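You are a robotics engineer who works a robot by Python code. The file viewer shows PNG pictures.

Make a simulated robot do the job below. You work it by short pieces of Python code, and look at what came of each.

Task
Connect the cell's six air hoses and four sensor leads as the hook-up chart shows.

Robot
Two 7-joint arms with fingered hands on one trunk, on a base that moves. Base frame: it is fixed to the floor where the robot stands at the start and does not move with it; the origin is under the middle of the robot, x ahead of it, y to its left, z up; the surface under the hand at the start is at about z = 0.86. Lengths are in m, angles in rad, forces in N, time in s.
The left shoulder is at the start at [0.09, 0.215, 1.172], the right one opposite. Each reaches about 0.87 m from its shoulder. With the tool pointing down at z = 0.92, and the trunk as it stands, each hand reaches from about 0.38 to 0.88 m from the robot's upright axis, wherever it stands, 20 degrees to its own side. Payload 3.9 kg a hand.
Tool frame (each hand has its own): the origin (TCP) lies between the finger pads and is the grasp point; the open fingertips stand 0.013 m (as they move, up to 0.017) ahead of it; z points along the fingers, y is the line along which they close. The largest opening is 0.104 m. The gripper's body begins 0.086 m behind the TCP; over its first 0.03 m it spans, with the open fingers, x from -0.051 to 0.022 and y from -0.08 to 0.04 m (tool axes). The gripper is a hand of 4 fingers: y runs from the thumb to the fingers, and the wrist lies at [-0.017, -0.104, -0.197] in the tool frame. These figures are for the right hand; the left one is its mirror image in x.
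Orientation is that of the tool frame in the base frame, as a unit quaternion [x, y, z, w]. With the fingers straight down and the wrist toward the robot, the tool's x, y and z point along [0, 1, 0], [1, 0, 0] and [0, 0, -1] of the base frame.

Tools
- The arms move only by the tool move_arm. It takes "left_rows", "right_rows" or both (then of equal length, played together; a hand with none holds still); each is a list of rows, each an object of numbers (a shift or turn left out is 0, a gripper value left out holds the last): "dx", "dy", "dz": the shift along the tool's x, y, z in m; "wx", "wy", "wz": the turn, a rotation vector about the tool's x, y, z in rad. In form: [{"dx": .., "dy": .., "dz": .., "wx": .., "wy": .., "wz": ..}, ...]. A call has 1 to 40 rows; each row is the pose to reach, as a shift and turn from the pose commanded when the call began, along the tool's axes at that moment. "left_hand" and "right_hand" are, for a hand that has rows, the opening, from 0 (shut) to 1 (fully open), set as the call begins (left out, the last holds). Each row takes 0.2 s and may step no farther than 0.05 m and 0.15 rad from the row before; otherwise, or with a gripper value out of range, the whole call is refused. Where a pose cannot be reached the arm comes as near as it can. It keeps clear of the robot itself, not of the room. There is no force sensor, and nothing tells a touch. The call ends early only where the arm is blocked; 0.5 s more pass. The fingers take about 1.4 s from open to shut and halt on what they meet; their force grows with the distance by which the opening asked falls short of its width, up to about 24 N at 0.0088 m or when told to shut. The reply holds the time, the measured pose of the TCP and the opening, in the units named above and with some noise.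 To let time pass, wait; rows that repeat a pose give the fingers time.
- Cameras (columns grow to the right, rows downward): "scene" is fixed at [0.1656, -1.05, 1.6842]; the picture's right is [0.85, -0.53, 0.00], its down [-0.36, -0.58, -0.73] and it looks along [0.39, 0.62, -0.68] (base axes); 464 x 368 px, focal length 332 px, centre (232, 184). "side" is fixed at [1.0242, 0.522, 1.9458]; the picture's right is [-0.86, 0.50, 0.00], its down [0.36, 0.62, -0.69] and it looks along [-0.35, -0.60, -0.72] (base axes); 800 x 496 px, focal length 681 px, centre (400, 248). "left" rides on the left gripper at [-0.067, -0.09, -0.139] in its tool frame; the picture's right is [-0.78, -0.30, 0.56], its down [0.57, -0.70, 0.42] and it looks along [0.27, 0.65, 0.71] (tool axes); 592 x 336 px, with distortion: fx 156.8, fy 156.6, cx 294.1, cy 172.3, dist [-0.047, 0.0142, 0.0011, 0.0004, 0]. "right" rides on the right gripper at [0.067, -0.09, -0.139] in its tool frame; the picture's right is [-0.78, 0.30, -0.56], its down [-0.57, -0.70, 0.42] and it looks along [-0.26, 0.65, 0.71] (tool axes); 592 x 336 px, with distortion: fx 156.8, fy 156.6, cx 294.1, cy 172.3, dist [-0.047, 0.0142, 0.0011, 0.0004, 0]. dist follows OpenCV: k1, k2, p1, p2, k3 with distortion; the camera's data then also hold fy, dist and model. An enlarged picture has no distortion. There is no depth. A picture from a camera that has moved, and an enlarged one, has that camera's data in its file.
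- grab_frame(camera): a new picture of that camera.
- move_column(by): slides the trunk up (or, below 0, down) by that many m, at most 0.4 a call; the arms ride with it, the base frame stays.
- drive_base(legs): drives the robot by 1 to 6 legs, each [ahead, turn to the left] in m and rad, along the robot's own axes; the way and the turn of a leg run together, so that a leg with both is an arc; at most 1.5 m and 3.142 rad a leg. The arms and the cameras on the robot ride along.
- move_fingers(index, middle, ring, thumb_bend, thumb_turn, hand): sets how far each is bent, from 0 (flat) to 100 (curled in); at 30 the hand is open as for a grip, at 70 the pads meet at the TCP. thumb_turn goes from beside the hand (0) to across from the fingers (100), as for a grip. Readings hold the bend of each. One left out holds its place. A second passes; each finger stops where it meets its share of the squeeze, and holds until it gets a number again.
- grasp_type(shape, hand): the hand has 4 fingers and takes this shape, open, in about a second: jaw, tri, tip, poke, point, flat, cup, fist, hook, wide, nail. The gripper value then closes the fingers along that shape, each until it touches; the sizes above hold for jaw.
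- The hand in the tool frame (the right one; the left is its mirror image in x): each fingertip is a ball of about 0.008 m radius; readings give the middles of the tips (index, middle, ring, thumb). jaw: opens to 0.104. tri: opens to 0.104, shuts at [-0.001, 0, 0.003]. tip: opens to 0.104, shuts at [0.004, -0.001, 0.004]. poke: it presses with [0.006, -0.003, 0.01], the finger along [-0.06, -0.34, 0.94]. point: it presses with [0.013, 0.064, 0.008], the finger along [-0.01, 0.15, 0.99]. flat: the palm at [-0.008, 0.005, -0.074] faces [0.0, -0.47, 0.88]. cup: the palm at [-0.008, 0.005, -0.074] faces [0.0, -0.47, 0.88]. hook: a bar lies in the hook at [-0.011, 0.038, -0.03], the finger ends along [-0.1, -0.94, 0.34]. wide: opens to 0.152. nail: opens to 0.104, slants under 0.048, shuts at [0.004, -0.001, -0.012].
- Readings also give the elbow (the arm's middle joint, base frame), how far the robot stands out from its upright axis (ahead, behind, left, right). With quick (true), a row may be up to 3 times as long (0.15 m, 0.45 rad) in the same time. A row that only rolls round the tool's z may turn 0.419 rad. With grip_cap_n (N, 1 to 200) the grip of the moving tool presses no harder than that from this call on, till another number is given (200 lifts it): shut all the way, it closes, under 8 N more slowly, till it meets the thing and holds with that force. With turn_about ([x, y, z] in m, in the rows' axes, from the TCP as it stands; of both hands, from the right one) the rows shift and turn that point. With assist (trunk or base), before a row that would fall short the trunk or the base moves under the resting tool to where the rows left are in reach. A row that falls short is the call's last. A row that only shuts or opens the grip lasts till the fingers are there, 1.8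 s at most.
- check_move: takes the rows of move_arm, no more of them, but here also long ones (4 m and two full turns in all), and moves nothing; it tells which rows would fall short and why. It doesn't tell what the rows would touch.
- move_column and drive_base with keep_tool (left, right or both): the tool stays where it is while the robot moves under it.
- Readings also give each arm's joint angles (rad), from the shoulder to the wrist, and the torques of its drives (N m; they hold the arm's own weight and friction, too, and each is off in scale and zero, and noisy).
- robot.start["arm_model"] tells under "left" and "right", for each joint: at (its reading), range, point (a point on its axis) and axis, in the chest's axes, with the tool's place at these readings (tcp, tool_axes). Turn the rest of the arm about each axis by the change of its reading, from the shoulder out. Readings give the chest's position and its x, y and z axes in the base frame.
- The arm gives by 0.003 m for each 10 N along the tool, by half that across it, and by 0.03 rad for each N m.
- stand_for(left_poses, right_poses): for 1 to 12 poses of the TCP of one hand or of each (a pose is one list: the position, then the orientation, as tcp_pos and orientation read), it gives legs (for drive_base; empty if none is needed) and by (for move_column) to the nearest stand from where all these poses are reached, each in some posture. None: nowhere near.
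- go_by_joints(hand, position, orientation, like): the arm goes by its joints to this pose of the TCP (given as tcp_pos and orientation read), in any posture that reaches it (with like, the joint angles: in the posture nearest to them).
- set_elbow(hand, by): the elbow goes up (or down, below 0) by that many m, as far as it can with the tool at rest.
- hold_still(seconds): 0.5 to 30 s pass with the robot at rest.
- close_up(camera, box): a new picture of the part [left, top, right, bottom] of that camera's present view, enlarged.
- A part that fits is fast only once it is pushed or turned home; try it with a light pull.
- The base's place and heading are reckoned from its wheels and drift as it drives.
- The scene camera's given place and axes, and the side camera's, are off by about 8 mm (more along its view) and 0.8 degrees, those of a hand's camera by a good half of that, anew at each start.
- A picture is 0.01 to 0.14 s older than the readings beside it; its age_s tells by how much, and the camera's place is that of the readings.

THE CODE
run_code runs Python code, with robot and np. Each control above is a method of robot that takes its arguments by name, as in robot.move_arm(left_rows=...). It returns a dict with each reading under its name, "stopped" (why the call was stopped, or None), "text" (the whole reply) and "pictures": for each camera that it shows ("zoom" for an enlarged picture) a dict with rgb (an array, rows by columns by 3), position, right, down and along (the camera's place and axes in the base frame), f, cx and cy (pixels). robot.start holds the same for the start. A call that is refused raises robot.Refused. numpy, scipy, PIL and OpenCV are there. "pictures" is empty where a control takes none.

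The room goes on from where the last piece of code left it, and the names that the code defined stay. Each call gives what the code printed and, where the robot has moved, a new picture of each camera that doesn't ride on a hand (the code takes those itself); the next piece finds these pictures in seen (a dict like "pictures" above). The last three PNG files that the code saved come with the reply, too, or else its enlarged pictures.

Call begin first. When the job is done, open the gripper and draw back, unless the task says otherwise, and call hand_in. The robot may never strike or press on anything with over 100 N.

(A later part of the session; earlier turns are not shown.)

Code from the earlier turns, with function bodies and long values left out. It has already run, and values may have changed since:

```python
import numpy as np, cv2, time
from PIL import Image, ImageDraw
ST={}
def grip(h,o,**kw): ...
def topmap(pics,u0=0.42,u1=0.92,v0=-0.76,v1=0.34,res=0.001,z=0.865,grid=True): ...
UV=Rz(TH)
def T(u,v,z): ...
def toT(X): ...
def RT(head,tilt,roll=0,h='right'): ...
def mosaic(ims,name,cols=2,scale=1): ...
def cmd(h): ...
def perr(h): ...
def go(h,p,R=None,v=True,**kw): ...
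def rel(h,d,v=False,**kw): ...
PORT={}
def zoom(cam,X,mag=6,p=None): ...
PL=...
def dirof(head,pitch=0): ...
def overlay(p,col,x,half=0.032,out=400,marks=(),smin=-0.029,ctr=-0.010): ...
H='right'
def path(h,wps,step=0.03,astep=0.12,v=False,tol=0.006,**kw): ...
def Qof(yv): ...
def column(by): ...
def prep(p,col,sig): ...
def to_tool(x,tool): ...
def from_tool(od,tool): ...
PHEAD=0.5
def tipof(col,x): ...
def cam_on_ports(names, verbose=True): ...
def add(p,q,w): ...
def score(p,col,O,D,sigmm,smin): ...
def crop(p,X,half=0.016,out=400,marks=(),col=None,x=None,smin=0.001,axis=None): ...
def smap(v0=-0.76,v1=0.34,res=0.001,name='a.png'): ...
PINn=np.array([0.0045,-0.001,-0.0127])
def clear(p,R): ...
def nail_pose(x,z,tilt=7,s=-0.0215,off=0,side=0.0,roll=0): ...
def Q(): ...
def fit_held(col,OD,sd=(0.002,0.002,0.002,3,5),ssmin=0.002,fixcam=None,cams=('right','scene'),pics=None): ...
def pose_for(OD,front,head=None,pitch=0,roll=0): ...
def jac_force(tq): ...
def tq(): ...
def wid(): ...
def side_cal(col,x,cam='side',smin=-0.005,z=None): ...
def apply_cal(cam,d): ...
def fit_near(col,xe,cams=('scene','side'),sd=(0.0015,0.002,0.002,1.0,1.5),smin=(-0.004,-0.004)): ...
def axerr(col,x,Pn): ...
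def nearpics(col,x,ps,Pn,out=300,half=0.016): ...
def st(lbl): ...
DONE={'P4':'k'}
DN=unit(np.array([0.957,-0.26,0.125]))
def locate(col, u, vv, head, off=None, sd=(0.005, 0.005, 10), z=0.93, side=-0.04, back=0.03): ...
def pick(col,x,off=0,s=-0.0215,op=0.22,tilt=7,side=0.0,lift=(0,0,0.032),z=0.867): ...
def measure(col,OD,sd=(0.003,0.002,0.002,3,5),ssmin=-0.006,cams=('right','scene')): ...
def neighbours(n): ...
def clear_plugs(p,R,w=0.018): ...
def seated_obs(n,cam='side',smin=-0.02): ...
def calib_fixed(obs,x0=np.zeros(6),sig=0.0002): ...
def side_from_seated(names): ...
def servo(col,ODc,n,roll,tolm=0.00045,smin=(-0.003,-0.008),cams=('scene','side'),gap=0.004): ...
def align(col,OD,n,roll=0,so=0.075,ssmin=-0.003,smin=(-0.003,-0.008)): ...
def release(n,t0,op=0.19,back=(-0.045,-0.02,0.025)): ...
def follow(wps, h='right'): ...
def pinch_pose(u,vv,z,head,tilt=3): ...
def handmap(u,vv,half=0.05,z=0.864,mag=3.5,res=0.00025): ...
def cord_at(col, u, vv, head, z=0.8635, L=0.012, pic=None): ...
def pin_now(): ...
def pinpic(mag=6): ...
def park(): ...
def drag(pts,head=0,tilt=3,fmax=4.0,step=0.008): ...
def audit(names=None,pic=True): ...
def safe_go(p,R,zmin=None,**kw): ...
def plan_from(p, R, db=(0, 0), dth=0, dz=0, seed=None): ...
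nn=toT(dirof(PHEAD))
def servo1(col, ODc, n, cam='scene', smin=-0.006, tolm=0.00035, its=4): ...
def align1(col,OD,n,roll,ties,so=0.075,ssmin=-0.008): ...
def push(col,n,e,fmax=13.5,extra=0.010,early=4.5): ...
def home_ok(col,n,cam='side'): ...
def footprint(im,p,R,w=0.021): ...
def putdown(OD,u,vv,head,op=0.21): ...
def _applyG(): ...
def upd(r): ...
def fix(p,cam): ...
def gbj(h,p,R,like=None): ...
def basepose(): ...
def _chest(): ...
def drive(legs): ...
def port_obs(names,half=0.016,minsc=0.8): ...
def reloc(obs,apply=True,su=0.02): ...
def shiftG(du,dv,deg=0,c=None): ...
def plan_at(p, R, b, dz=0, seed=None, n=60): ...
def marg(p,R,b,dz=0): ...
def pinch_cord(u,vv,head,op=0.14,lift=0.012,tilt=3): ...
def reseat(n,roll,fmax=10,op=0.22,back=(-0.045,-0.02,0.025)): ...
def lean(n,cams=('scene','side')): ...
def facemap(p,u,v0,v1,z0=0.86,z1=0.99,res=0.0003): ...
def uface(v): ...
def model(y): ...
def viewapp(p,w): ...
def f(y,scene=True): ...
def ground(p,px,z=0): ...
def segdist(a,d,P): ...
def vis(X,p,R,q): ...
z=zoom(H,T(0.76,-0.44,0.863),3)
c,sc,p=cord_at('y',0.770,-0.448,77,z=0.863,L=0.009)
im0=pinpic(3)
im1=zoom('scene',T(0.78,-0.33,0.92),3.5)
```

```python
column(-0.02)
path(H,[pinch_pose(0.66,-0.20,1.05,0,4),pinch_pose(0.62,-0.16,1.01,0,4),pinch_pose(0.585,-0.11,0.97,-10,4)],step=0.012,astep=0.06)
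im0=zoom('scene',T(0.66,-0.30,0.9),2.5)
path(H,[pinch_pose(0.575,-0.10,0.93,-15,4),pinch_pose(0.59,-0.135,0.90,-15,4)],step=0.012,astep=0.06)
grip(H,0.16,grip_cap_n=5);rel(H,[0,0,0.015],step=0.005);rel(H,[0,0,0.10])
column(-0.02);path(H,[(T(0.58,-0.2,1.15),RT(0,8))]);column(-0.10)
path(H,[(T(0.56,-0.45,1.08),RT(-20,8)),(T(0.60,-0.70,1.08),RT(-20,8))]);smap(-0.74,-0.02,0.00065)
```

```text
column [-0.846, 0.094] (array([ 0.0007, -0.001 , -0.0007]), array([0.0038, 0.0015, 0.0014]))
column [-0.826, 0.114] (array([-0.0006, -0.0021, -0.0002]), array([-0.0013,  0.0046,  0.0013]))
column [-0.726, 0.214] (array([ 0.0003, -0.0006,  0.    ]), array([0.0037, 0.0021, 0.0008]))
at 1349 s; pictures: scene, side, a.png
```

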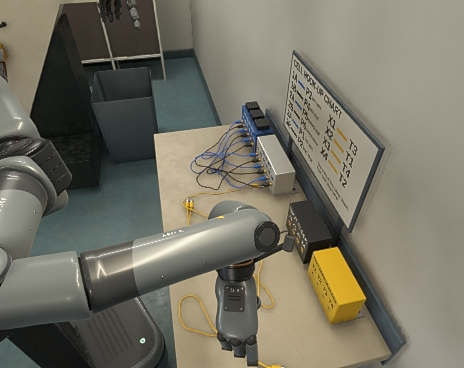

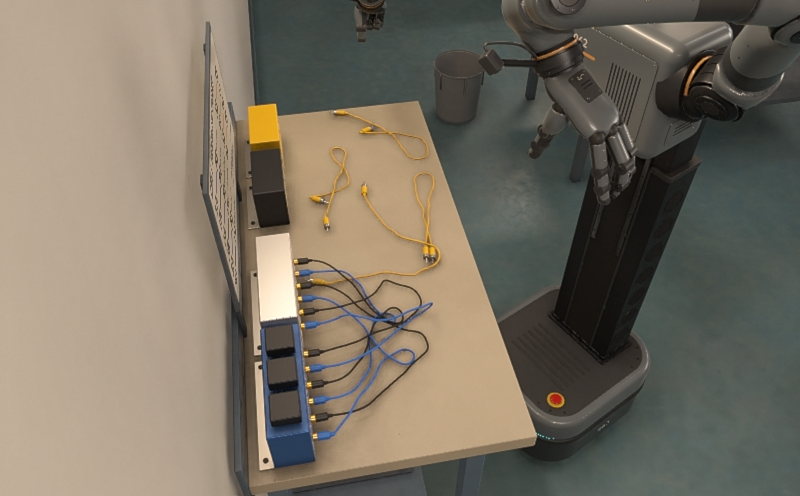

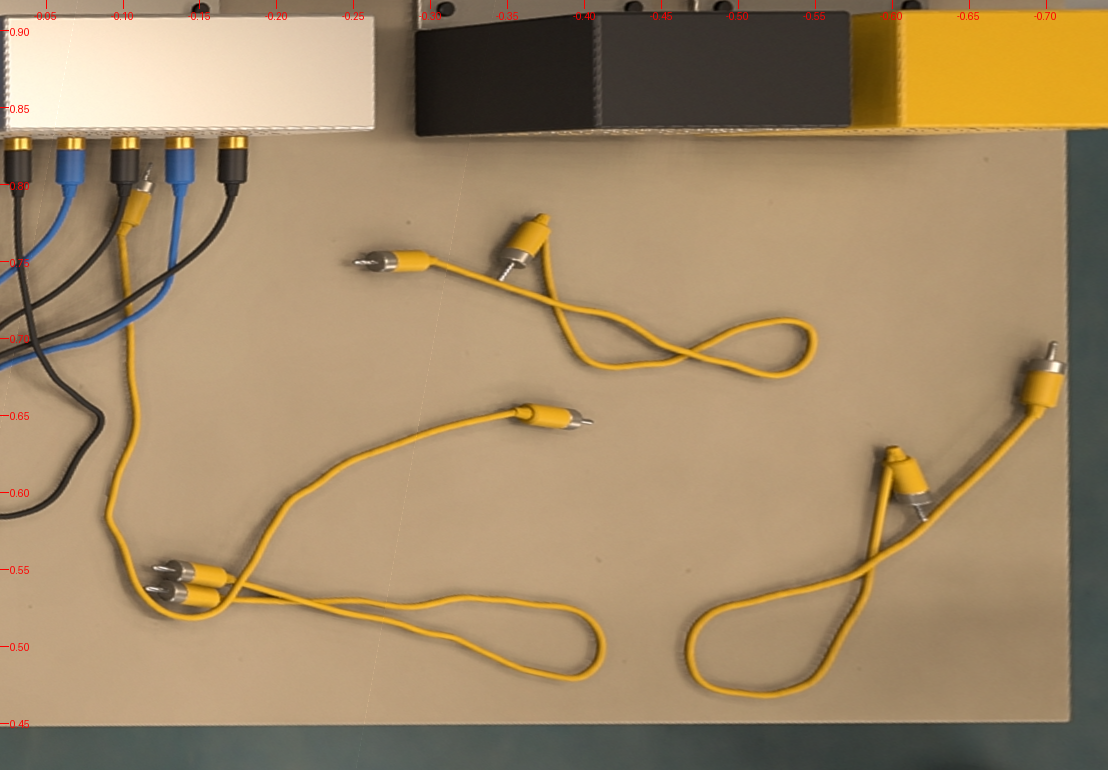

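```python
grip(H,0.14)
path(H,[(T(0.60,-0.35,1.03),RT(-5,6)),pinch_pose(0.645,-0.125,0.94,0,5)],step=0.03)
c,sc,p=cord_at('y',0.668,-0.107,2,z=0.863,L=0.009);print(c,sc)
FP=p;im0=footprint(Image.fromarray(p['rgb']),*pinch_pose(c[0],c[1],0.8665,0),w=0.013);mosaic([im0],'a.png')
```

```text
[ 0.6681 -0.1088  0.863 ] 0.9828735800350413
at 1354 s; pictures: scene, side, a.png
```

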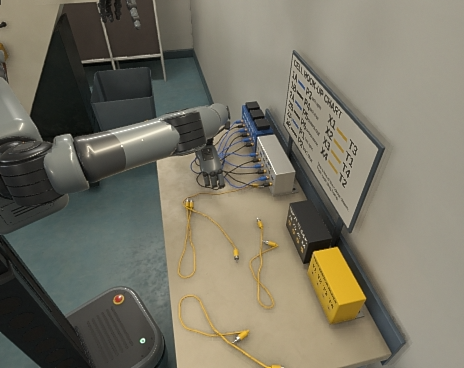

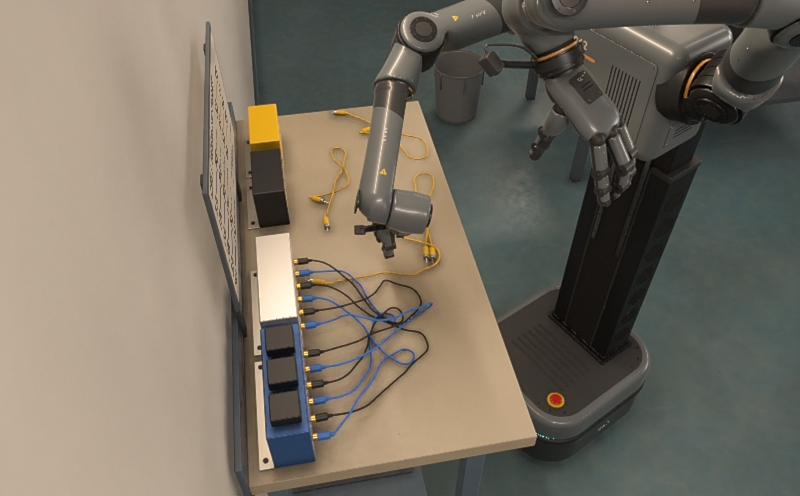

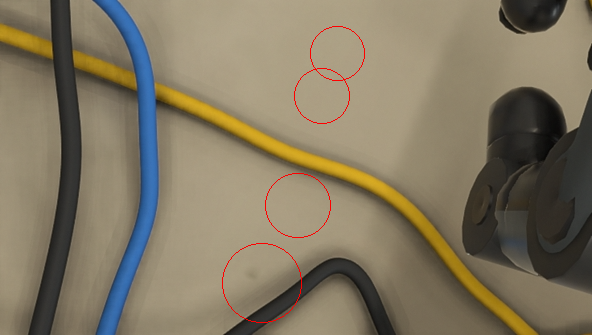

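```python
pinch_cord(0.672,-0.1088,-5,op=0.125,tilt=4,lift=0.004)
drag([(0.62,-0.108,0.874),(0.585,-0.11,0.89),(0.55,-0.115,0.90)],head=-5,tilt=4,step=0.008,fmax=5)
im0=zoom('scene',T(0.68,-0.13,0.87),5)
drag([(0.56,-0.16,0.91),(0.585,-0.205,0.905),(0.59,-0.205,0.88)],head=-5,tilt=4,step=0.008,fmax=5)
mosaic([im0,zoom('scene',T(0.66,-0.2,0.87),4)],'a.png')
```

```text
Fz -3.682443698359502 [ 0.0012 -0.0021  0.0008]
width 0.0028 [ 0.0079  0.0054 -0.0115  0.0008 -0.0104 -0.0129]
width 0.0 [ 0.007   0.0034 -0.0114  0.0009 -0.0087 -0.0129]
(0.62, -0.108, 0.874) dF [-0.6  0.9  1.1] err [ 1.2 -1.2  0.6] [ 1.4   0.35 -1.8   0.87 -1.54  1.67 -0.2 ]
(0.585, -0.11, 0.89) dF [-0.5  0.1  0.3] err [ 1.1 -2.2 -0.5] [ 1.43  0.4  -1.79  1.06 -1.52  1.69 -0.08]
(0.55, -0.115, 0.9) dF [-0.3  0.3  0.5] err [ 1.3 -1.  -0.6] [ 1.46  0.43 -1.81  1.21 -1.48  1.68  0.04]
(0.56, -0.16, 0.91) dF [-0.3 -0.3 -0.1] err [ 0.  -0.8 -1.8] [ 1.47  0.59 -1.83  1.38 -1.5   1.66  0.05]
(0.585, -0.205, 0.905) dF [ 0.3 -0.  -0.6] err [ 0.4 -0.9 -0.3] [ 1.46  0.72 -1.86  1.45 -1.55  1.62  0.  ]
(0.59, -0.205, 0.88) dF [ 0.2  0.2 -0.6] err [ 0.9 -1.4 -0.5] [ 1.42  0.68 -1.87  1.38 -1.57  1.58 -0.02]
at 1369 s; pictures: scene, side, a.png
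```

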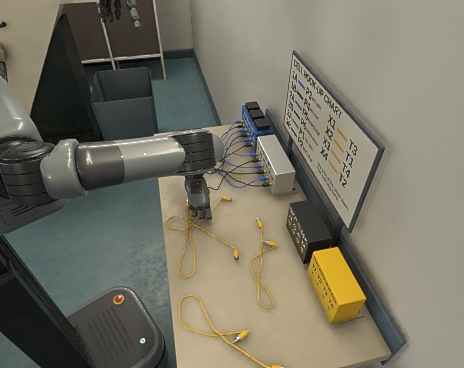

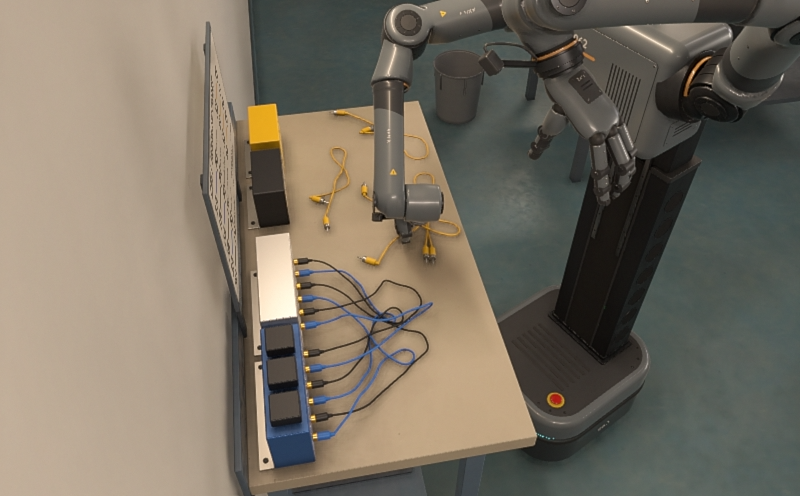

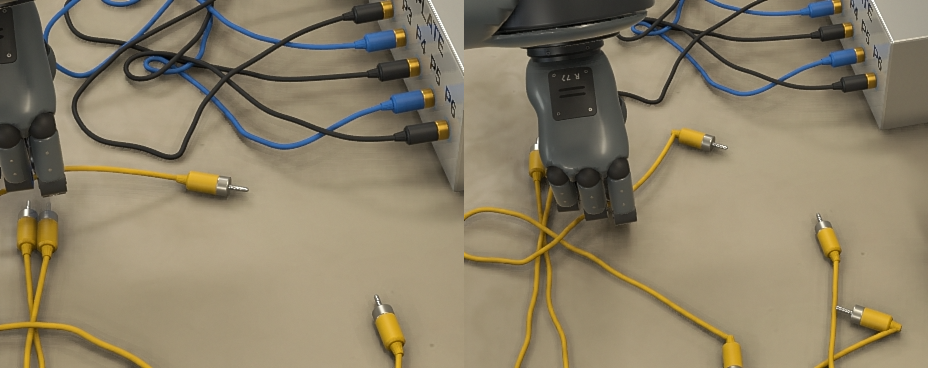

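```python
print(PL)
grip(H,0.21,grip_cap_n=5);rel(H,[0,0,0.015],step=0.005);rel(H,[0,0,0.05])
path(H,[(T(0.62,-0.32,0.97),RT(-80,8))],step=0.03)
x1,z1=locate('y',0.647,-0.395,-97,off=10,back=0.02,side=-0.025,sd=(0.006,0.006,10))
z2=zoom(H,T(x1[0]+0.01,x1[1]+0.01,0.868),3)
FP=z2;im0=footprint(Image.fromarray(z2['rgb']),*nail_pose(x1,0.867,off=10,s=-0.021,tilt=9))
mosaic([im0,overlay(z1,'y',x1,out=336)],'a.png')
```

```text
{'air': {'rp': 0.0025, 'lp': 0.0087, 'rc': 0.00685, 'lc': 0.0082, 'rb': 0.00675, 'lb': 0.029}, 'sen': {'rp': 0.0016, 'lp': 0.0133, 'rc': 0.00685, 'lc': 0.0082, 'rb': 0.00675, 'lb': 0.029}}
located [  0.6477  -0.3898   0.8683 -97.0479  -0.    ] 0.88 [ 1.26  1.18 -1.83  1.27 -0.93  1.53  0.81]
at 1377 s; pictures: scene, side, a.png
```

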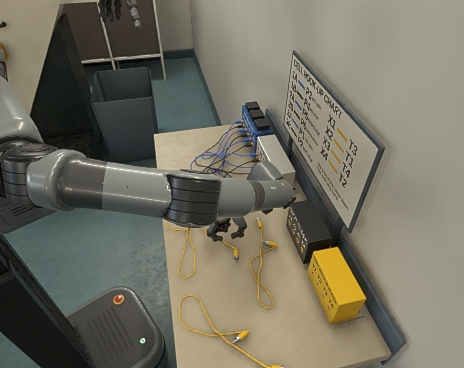

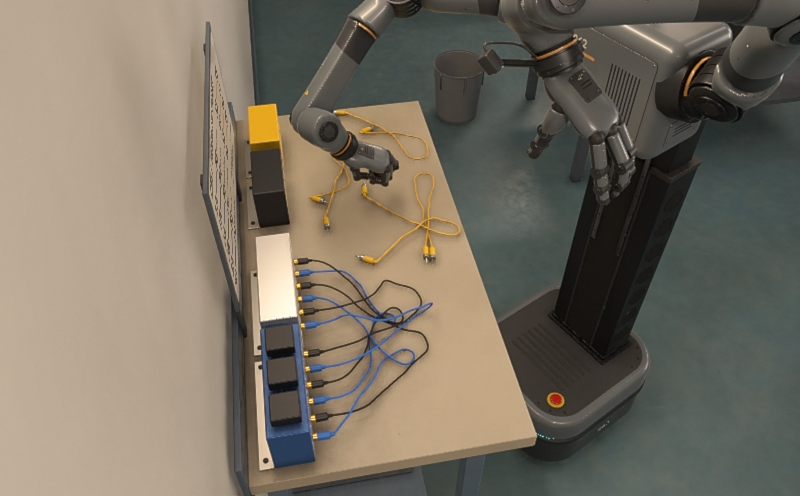

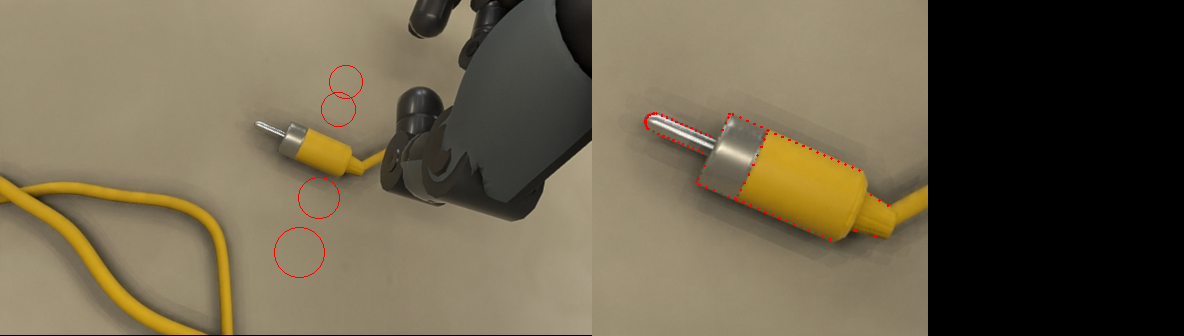

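```python
OD=pick('y',x1,off=10,tilt=9,s=-0.021,op=0.21)
if OD is not None:
    OD0=OD
    path(H,[pose_for(OD0,[0.645,-0.41,0.93],-90),pose_for(OD0,[0.68,-0.48,0.94],-30),pose_for(OD0,[0.735,-0.531,0.92],0,roll=-8)],step=0.012,astep=0.08)
    OD,ims=measure('y',OD,ssmin=-0.003,sd=(0.003,0.003,0.003,6,5),cams=('right','scene','side'));mosaic(ims,'a.png',cols=4);print(Q())
    print(clear(*pose_for(OD,PORT['T2'],roll=-8)))
```

```text
pick: Fz -2.5 ez 0.0013 widths 0.0113 0.0099 0.0079
held [ 0.7345 -0.5316  0.9183 -2.6464 -3.5078] 0.61 (array([ 0.0228, -0.0067, -0.009 ]), array([ 0.9558, -0.2251,  0.1891])) 0.0077
[ 1.33  1.37 -1.95  1.43 -1.82  1.5  -0.4 ]
(0.0058, 10)
at 1391 s; pictures: scene, side, a.png
```

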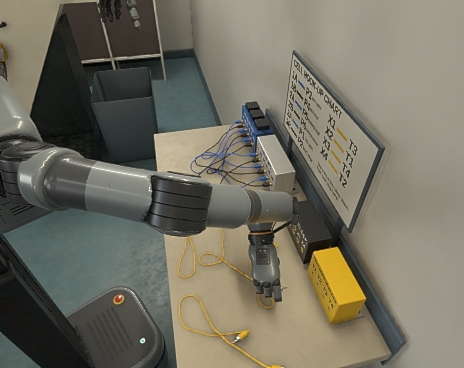

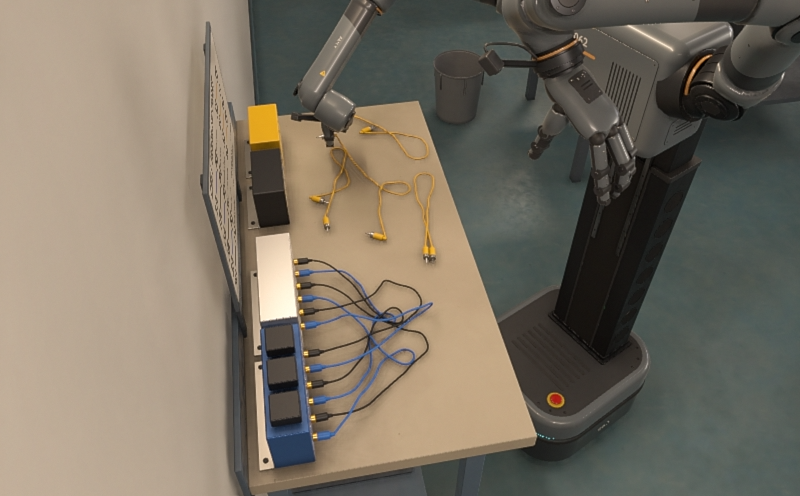

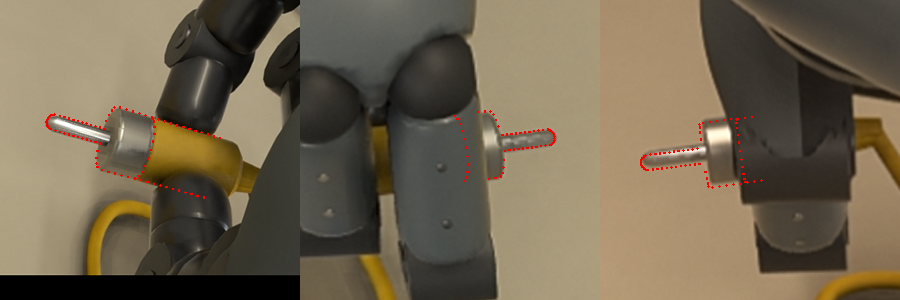

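```python
src='''
def standoff(col,OD,n,roll,ties,so=0.085,ssmin=0.001,cams=('right','scene'),calside=False):
    Pn=PORT[n];nn=toT(dirof(PHEAD))
    print('clear',clear(*pose_for(OD,Pn,roll=roll)),clear_plugs(*pose_for(OD,Pn,roll=roll)))
    go(H,*pose_for(OD,Pn-so*nn,roll=roll),step=0.008,v=False)
    fc=cam_on_ports(ties)
    x,sc,ps=fit_held(col,OD,sd=(0.002,0.0015,0.0015,1.5,2),ssmin=ssmin,fixcam=fc,cams=cams);OD=to_tool(x,ps[0]['tool']);print('standoff',x,round(sc,2),OD,wid(),Q())
    ims=[overlay(p,col,x,out=300,smin=p['smin']) for p in ps]
    if calside:
        d,sc,zd=side_cal(col,x,smin=-0.004);print('side shift',toT(d)*1e3,round(sc,2));ims.append(overlay(zd,col,np.r_[x[:3]+toT(d),x[3:]],out=300,smin=-0.004))
        if fc is not None and sc>0.45 and np.linalg.norm(d)<0.003: apply_cal('side',d)
    return OD,to_tool(x,cmd(H)),ims
def approach(col,ODc,n,roll):
    Pn=PORT[n];nn=toT(dirof(PHEAD));lp=PL['sen' if col=='y' else 'air']['lp']
    path(H,[pose_for(ODc,Pn-0.04*nn,roll=roll)],step=0.01);go(H,*pose_for(ODc,Pn-(lp+0.004)*nn,roll=roll),step=0.005,v=False)
'''
open('lib27.py','w').write(src);exec(src)
OD,ODc,ims=standoff('y',OD,'T2',-10,['X4','T1','T2','T3','T4'],calside=True)
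approach('y',ODc,'T2',-10)
ODc,e,i2=servo('y',ODc,'T2',-10,tolm=0.0004,smin=(0.001,-0.004));mosaic(ims+i2,'a.png',cols=5)
```

```text
clear (0.0058, 10) (0.2419, 19, 'P6')
ports ['T1', 'T2', 'T3', 'T4'] shift [ 0.0001 -0.0002 -0.0002] [ 0.0015  0.0004 -0.0049] res 0.02
standoff [ 0.7498 -0.5341  0.8996  0.35   -0.2061] 0.68 (array([ 0.0227, -0.0067, -0.0088]), array([ 0.9548, -0.2293,  0.1894])) 0.0077 [ 1.3   1.31 -1.96  1.38 -1.89  1.44 -0.36]
side shift [-0.5043 -0.5425  0.7282] 0.74
near [ 1.6 -0.1] [0.39, 0.53] [-5.76  0.06 -0.13]
at 1395 s; pictures: scene, side, a.png
```

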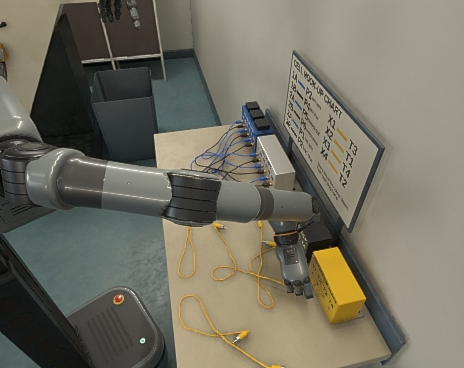

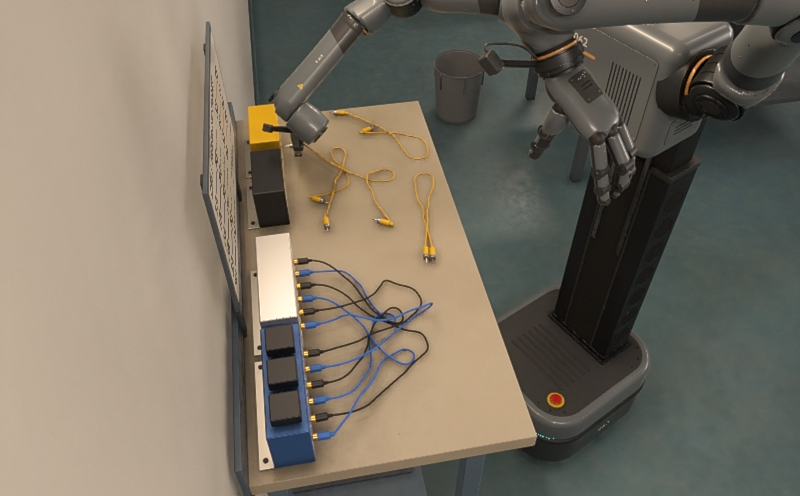

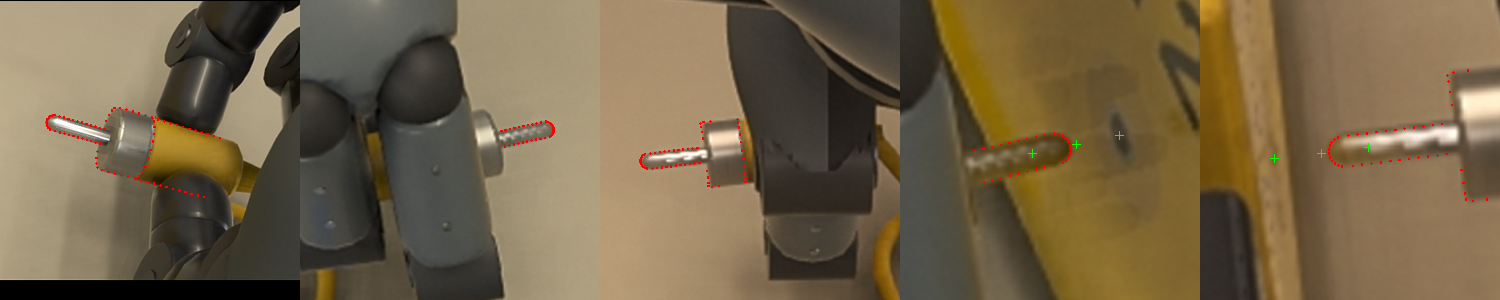

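```python
t0=push('y','T2',e,fmax=12,extra=0.009)
if t0 is not None: print(home_ok('y','T2'))
```

```text
push -4:0.1 -2:0.4 0:0.4 2:1.4 4:2.3 6:3.4 8:3.5 10:5.3 12:7.6 14:10.0 16:11.4 18:14.6 F [14.6 -0.1 -3.1] [-0.0078 -0.0043 -0.0007] 0.0065
collar vs port [-2.99  0.84 -1.25] 0.42
False
at 1402 s; pictures: scene, side, b.png
```

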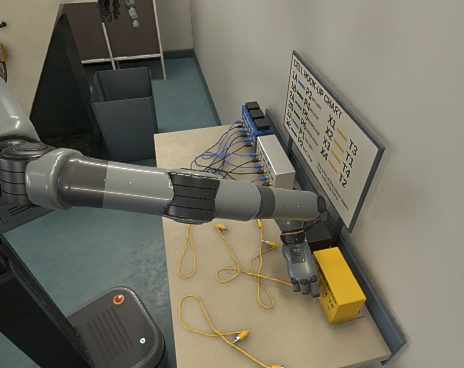

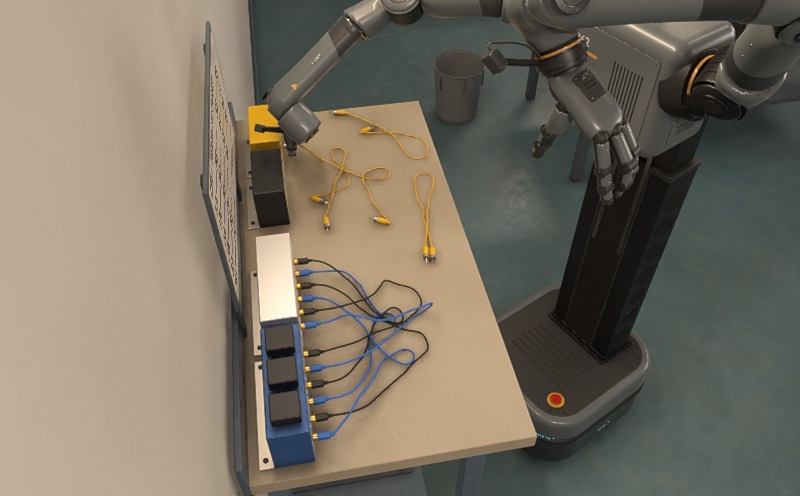

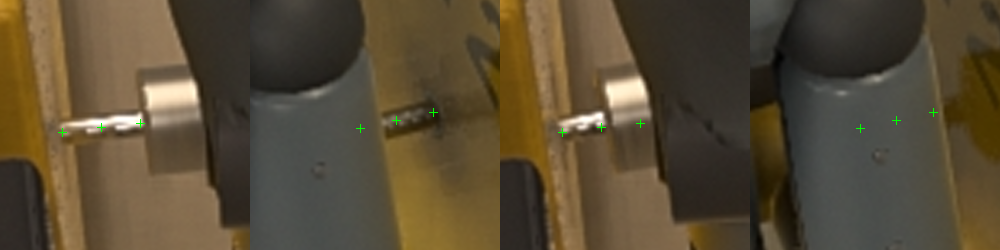

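```python
Pn=PORT['T2'];mk=[UV@(Pn-s*nn) for s in (0,0.005,0.01)];ims=[]
def state(tag=''):
    F=jac_force(tq()-t0);z=zoom('side',UV@Pn);ims.append(crop(z,UV@(Pn-0.008*nn),0.016,250,marks=mk));print(tag,np.round(F,1),np.round(perr(H)[0]*1e3,1),np.round(perr(H)[1],3),wid())
rel(H,-0.003*nn,tol=0.016);state('back')
for k in range(3):
    rel(H,[0,0.001,0],tol=0.016);state('left')
mosaic(ims,'b.png',cols=4)
```

```text
back [10.4 -0.3 -2.6] [-5.  -3.6  0.2] [ 0.002  0.002 -0.002] 0.0068
left [ 8.8  0.8 -2. ] [-4.8 -4.1  0.4] [ 0.002  0.002 -0.002] 0.0068
left [ 9.   1.7 -2. ] [-4.9 -3.4 -0.5] [ 0.002  0.001 -0.004] 0.0068
left [ 8.9  1.7 -2. ] [-4.8 -4.1 -0.7] [ 0.002  0.001 -0.004] 0.0068
at 1405 s; pictures: scene, side, b.png
```

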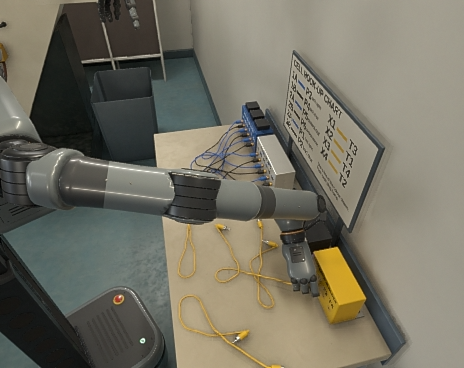

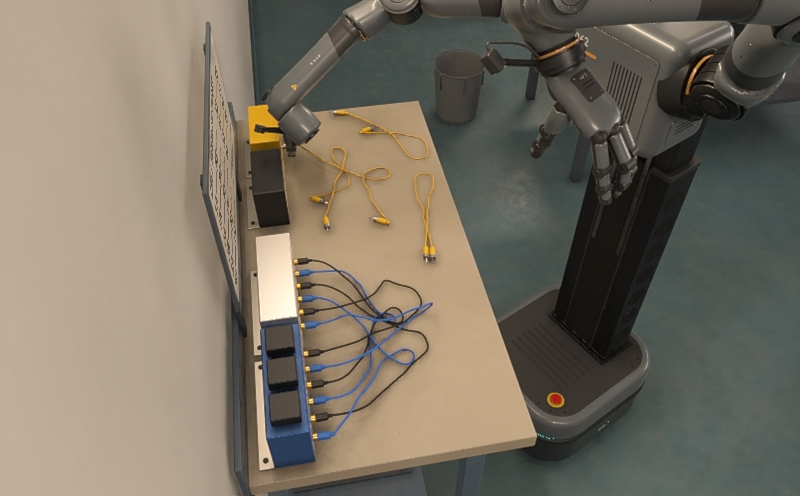

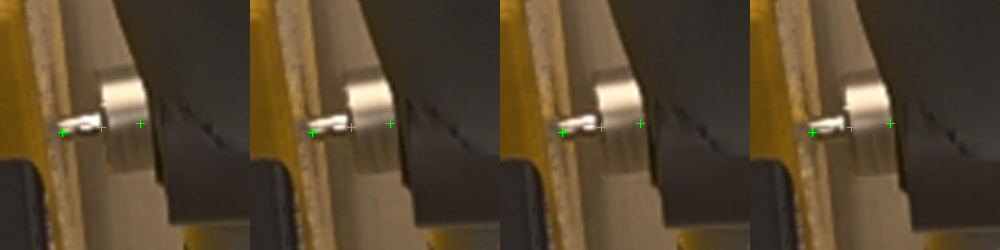

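```python
ims=[]
for k in range(6):
    rel(H,0.0015*nn+[0,0.0003,0],tol=0.018);state('push')
    if jac_force(tq()-t0)[0]>14 or wid()<0.003: break
mosaic(ims,'b.png',cols=6)
```

```text
push [ 7.8  1.9 -2.5] [-3.6 -4.2 -0.5] [ 0.002  0.001 -0.004] 0.0069
push [ 8.   1.5 -2.6] [-3.8 -4.3  0.4] [ 0.002  0.001 -0.004] 0.0069
push [10.1  1.7 -2. ] [-5.3 -6.1 -0.7] [ 0.002  0.001 -0.004] 0.0069
push [13.1  2.3 -2.8] [-6.3 -6.4 -0.9] [ 0.    -0.001 -0.004] 0.0068
push [13.4  2.3 -2.8] [-7.7 -5.2 -0.9] [ 0.    -0.001 -0.004] 0.0068
push [14.6  2.8 -4.4] [-8.1 -6.5 -0.3] [ 0.001 -0.003 -0.006] 0.0068
at 1408 s; pictures: scene, side, b.png
```

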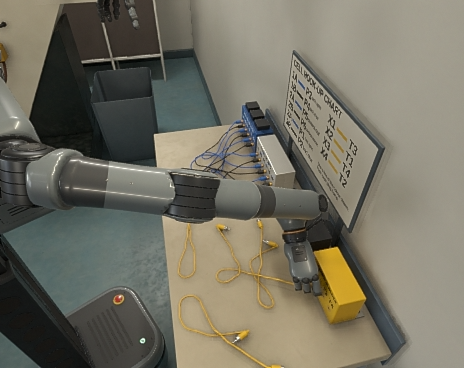

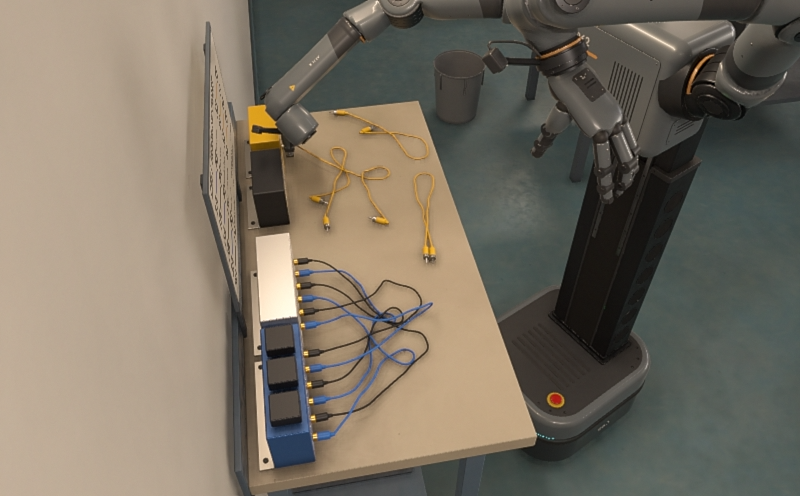

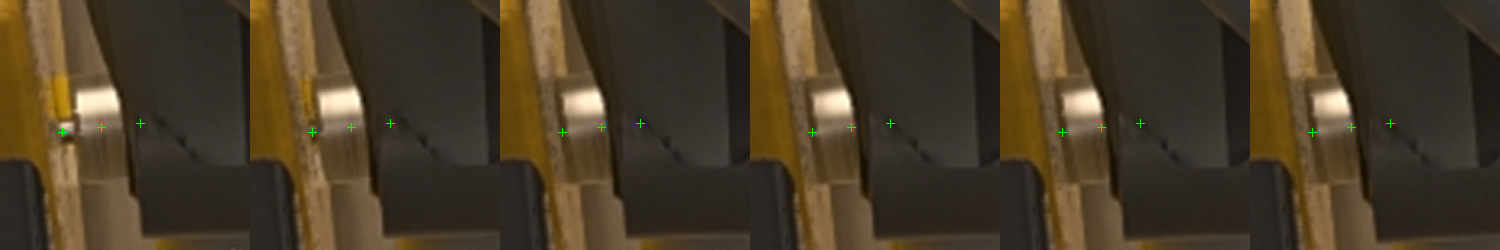

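```python
src='''
def release2(n,t0,lat,op=0.19,back=(-0.045,-0.02,0.025),pull=-1.3):
    Pn=PORT[n];nn=toT(dirof(PHEAD));mk=[UV@(Pn-s*nn) for s in (0,0.005,0.01)];ims=[];log=[]
    def pic(c='side'): ims.append(crop(zoom(c,UV@Pn),UV@(Pn-0.008*nn),0.016,250,marks=mk))
    F=jac_force(tq()-t0)[0];d=max(0.003,(F-4)/1.4e3);rel(H,-d*nn-np.array(lat)*0.7,step=0.0025,tol=0.018);left=np.array(lat)*0.3
    for k in range(8):
        F=jac_force(tq()-t0);log.append(np.round(F,1).tolist())
        if F[0]<pull: break
        rel(H,-0.0015*nn-left*0.5,tol=0.015);left=left*0.5
    pic();rel(H,0.003*nn,tol=0.015)
    grip(H,op);p,R=cmd(H)
    up=-toT(R[:,2]);rel(H,up*0.006-0.002*nn,step=0.004,tol=0.01);rel(H,up*0.02-0.006*nn,step=0.008,tol=0.01);rel(H,back)
    pic();pic('scene');print('pull',log);mosaic(ims,'c.png',cols=4)
'''
open('lib28.py','w').write(src);exec(src)
release2('T2',t0,[0,0.0048,0],back=(-0.045,0.0,0.03));DONE['T2']='y'
path(H,[(T(0.66,-0.45,1.0),RT(0,8))])
side_from_seated(['T2']);i=lean('T2');mosaic(i,'a.png')
```

```text
pull [[4.3, 0.7, -3.1], [-0.4, 0.9, -2.1], [-2.3, 0.9, -2.2]]
T2 side shift [ 0.3524  0.1132 -0.1315] 0.71
side res [ 0.02 -0.08 -0.32 -0.08  0.2   0.09  0.2   0.17 -0.15 -0.06  0.1  -0.06 -0.04  0.02]
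T2 [-0.12  0.31 -0.1 ] [3.6 0.1] [0.68, 0.74]
at 1418 s; pictures: scene, side, c.png, a.png
```

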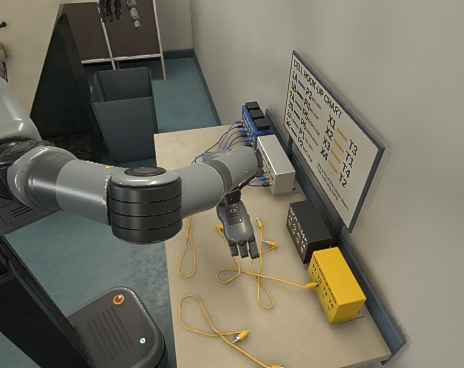

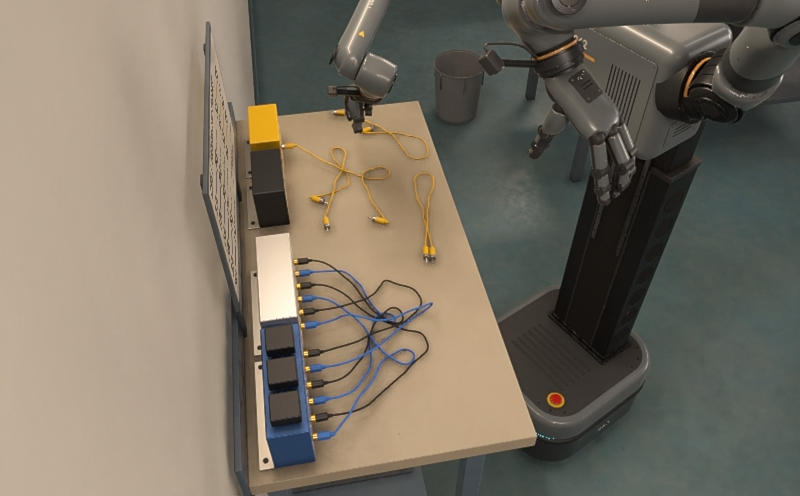

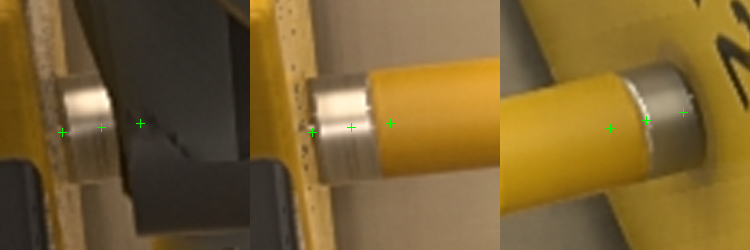

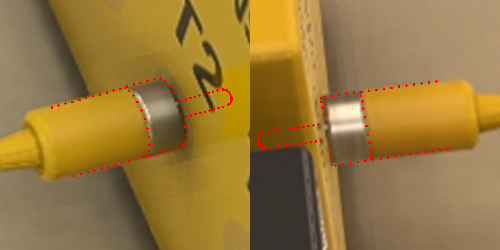

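```python
src='''
def push2(col,n,e,fmax=13.5,extra=0.011,early=4.5,ff=0.0,cam='side'):
    Pn=PORT[n];nn=toT(dirof(PHEAD));lp=PL['sen' if col=='y' else 'air']['lp'];t0=tq();mk=[UV@(Pn-s*nn) for s in (0,0.005,0.01)];ims=[]
    def pic(c=cam): ims.append(crop(zoom(c,UV@Pn),UV@(Pn-0.008*nn),0.016,200,marks=mk))
    gap=-e[0];trav=0;log=[];total=gap+lp+extra;ref=[perr(H)[0][1]];lat=0;fb=0;F=np.zeros(3);Fp=0
    while trav<total-1e-6:
        st=min(0.002,total-trav);new=float(np.clip(fb+ff*max(F[0]+0.7*(trav>gap),0),-0.001,0.0065))
        rel(H,st*nn+[0,new-lat,0],tol=0.018);lat=new;trav+=st;F=jac_force(tq()-t0);pv=perr(H)[0][1]
        if trav<gap+0.0005: ref.append(pv);dev=0
        else: dev=pv+lat-np.mean(ref);fb-=0.35*dev
        log.append('%.0f:%.1f(%.1f/%.1f)'%((trav-gap)*1e3,F[0],lat*1e3,dev*1e3))
        if trav-gap>0.002 and len(log)%2==0: pic()
        if trav-gap<0.0062 and F[0]>early:
            pic('side');pic('scene');mosaic(ims,'b.png',cols=7);print('EARLY FORCE',' '.join(log),np.round(F,1));rel(H,-trav*nn-[0,lat,0],step=0.003,tol=0.016);return None,None
        if wid()<0.003 or F[0]>fmax: break
    print('push',' '.join(log),'F',np.round(F,1),perr(H)[0],wid());pic('side');pic('scene');mosaic(ims,'b.png',cols=7)
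    return t0,np.array([0,lat,0])
'''
open('lib29.py','w').write(src);exec(src)
grip(H,0.21)
path(H,[(T(0.70,-0.36,0.99),RT(50,8))],step=0.03)
x1,z1=locate('y',0.75,-0.262,89,off=10,back=0.02,side=0.0,sd=(0.006,0.006,10),z=0.935)
z2=zoom(H,T(x1[0],x1[1]-0.02,0.868),3)
FP=z2;im0=footprint(Image.fromarray(z2['rgb']),*nail_pose(x1,0.867,off=10,s=-0.021,tilt=9))
mosaic([im0,overlay(z1,'y',x1,out=336)],'a.png');print(clear(*nail_pose(x1,0.867,off=10,s=-0.021,tilt=9)),clear_plugs(*nail_pose(x1,0.867,off=10,s=-0.021,tilt=9)))
```

```text
located [ 0.7506 -0.2606  0.8683 91.4694  0.    ] 0.94 [ 1.5   1.43 -1.98  1.74 -2.24  0.59 -1.44]
(0.0269, 2) (0.1238, 2, 'P6')
at 1422 s; pictures: scene, side, a.png
```

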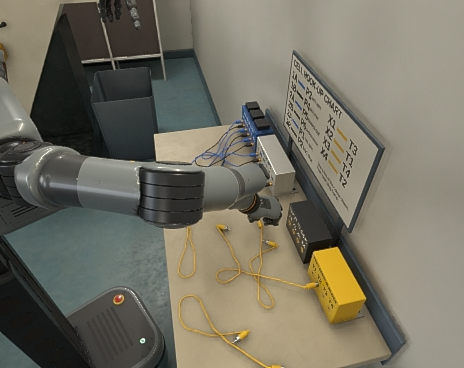

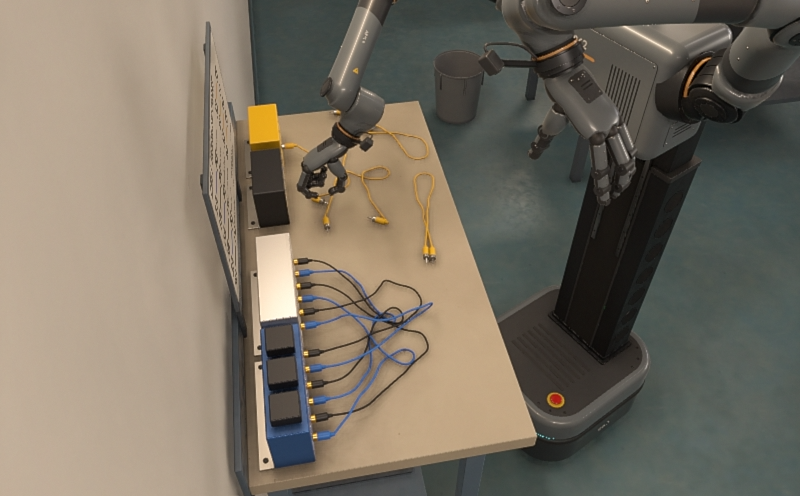

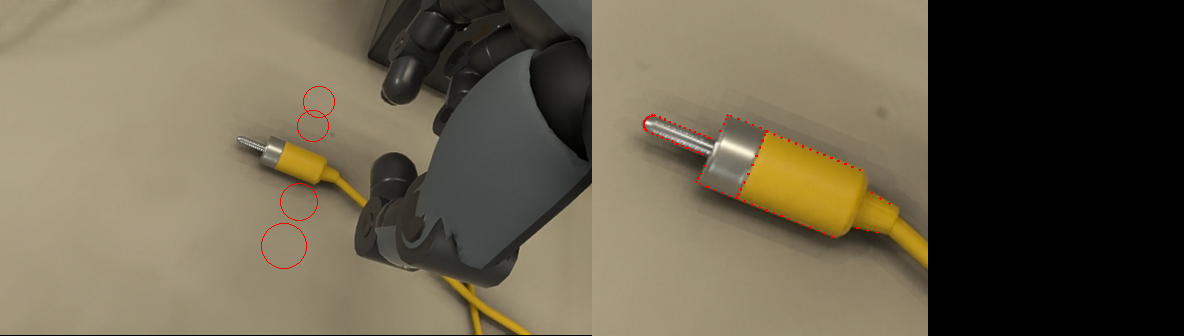

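```python
OD=pick('y',x1,off=10,tilt=9,s=-0.021,op=0.21)
if OD is not None:
    OD0=OD
    path(H,[pose_for(OD0,[0.735,-0.28,0.94],80),pose_for(OD0,[0.72,-0.38,0.97],25),pose_for(OD0,[0.73,-0.47,0.95],0,roll=-15),pose_for(OD0,[0.74,-0.497,0.925],0,roll=-23)],step=0.012,astep=0.08)
    OD,ims=measure('y',OD,ssmin=-0.003,sd=(0.003,0.003,0.003,6,5),cams=('right','scene'));ims.append(crop(zoom('side',UV@from_tool(OD,cmd(H))[:3]),UV@from_tool(OD,cmd(H))[:3],0.032,300));mosaic(ims,'a.png',cols=4);print(Q())
    for r in (-20,-23,-25): print(clear(*pose_for(OD,PORT['T1'],roll=r)),clear_plugs(*pose_for(OD,PORT['T1'],roll=r)))
```

```text
pick: Fz -2.4 ez 0.0018 widths 0.0125 0.0076 0.0058
held [ 0.7384 -0.4949  0.9208  7.4514 -6.4016] 0.71 (array([ 0.0213, -0.0107, -0.0079]), array([ 0.894 , -0.4151,  0.1684])) 0.0047
[ 1.33  1.14 -1.95  1.31 -1.89  1.74 -0.3 ]
(-0.0051, 12) (0.0007, 1, 'T2')
(-0.0055, 12) (0.0023, 20, 'T2')
(-0.0055, 12) (0.0033, 20, 'T2')
at 1437 s; pictures: scene, side, a.png
```

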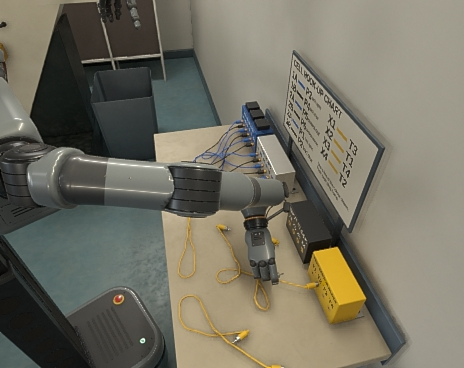

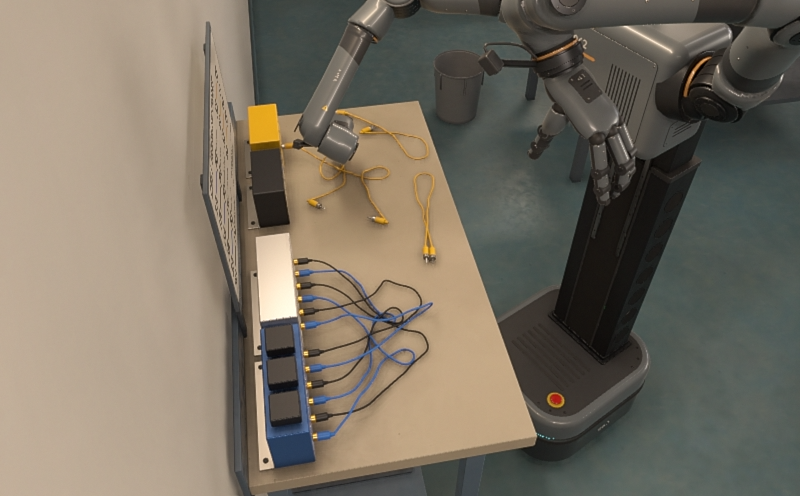

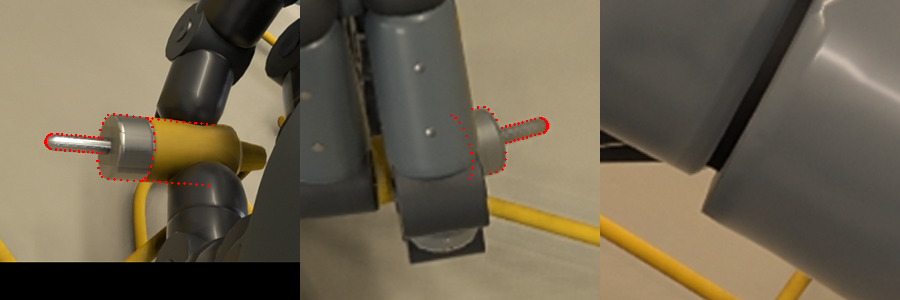

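```python
src='''
def pick(col,x,off=10,s=-0.021,op=0.21,tilt=9,side=0.0,lift=(0,0,0.032),z=0.867,fz=-3.6):
    kw=dict(off=off,s=s,tilt=tilt,side=side);cl=clear(*nail_pose(x,z,**kw))
    if cl[0]<0.002: raise Exception('no clearance %s'%(cl,))
    if ST['right_shape']!='nail': upd(robot.grasp_type(shape='nail',hand=H))
    grip(H,op)
    safe_go(*nail_pose(x,0.90,**kw))
    go(H,*nail_pose(x,0.884,**kw),step=0.008,v=False);t0=tq()
    go(H,*nail_pose(x,0.873,**kw),step=0.004,v=False,tol=0.008);F=jac_force(tq()-t0)
    if F[2]<-2.0 or perr(H)[0][2]>0.0035:
        print('blocked above the table',F,perr(H)[0]);return None
    for k in range(4):
        go(H,*nail_pose(x,z-0.0007*k,**kw),step=0.003,v=False,tol=0.009);F=jac_force(tq()-t0);ez=perr(H)[0]
        if F[2]<fz: break
    grip(H,0.0,grip_cap_n=5);w0=wid()
    rel(H,np.array(lift)*0.4,step=0.006);w1=wid()
    grip(H,0.0,grip_cap_n=24)
    rel(H,np.array(lift)*0.6,step=0.008)
    print('pick: k %d Fz %.1f err'%(k,F[2]),np.round(ez*1e3,1),'widths',w0,w1,wid())
    if wid()<0.003: return None
    return (PINn+[0,0,0.0005]-s*DN,DN.copy())
'''
open('lib30.py','w').write(src);exec(src)
path(H,[pose_for(OD,[0.73,-0.46,0.96],0),pose_for(OD,[0.735,-0.27,0.95],15)],step=0.015,astep=0.08)
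putdown(OD,0.74,-0.25,20)
x1,z1=locate('y',0.74,-0.25,17,off=10,back=0.02,side=-0.02,sd=(0.005,0.005,12))
z2=zoom(H,T(x1[0]-0.01,x1[1]-0.01,0.868),3)
FP=z2;im0=footprint(Image.fromarray(z2['rgb']),*nail_pose(x1,0.867,off=10,s=-0.021,tilt=9))
mosaic([im0,overlay(z1,'y',x1,out=336)],'a.png')
```

```text
down at 0.8685 [-0.2 -0.3 -0.2]
located [ 0.7395 -0.2514  0.8683 19.4604  0.    ] 0.9 [ 1.45  1.02 -1.83  1.56 -1.94  1.49 -0.38]
at 1451 s; pictures: scene, side, a.png
```

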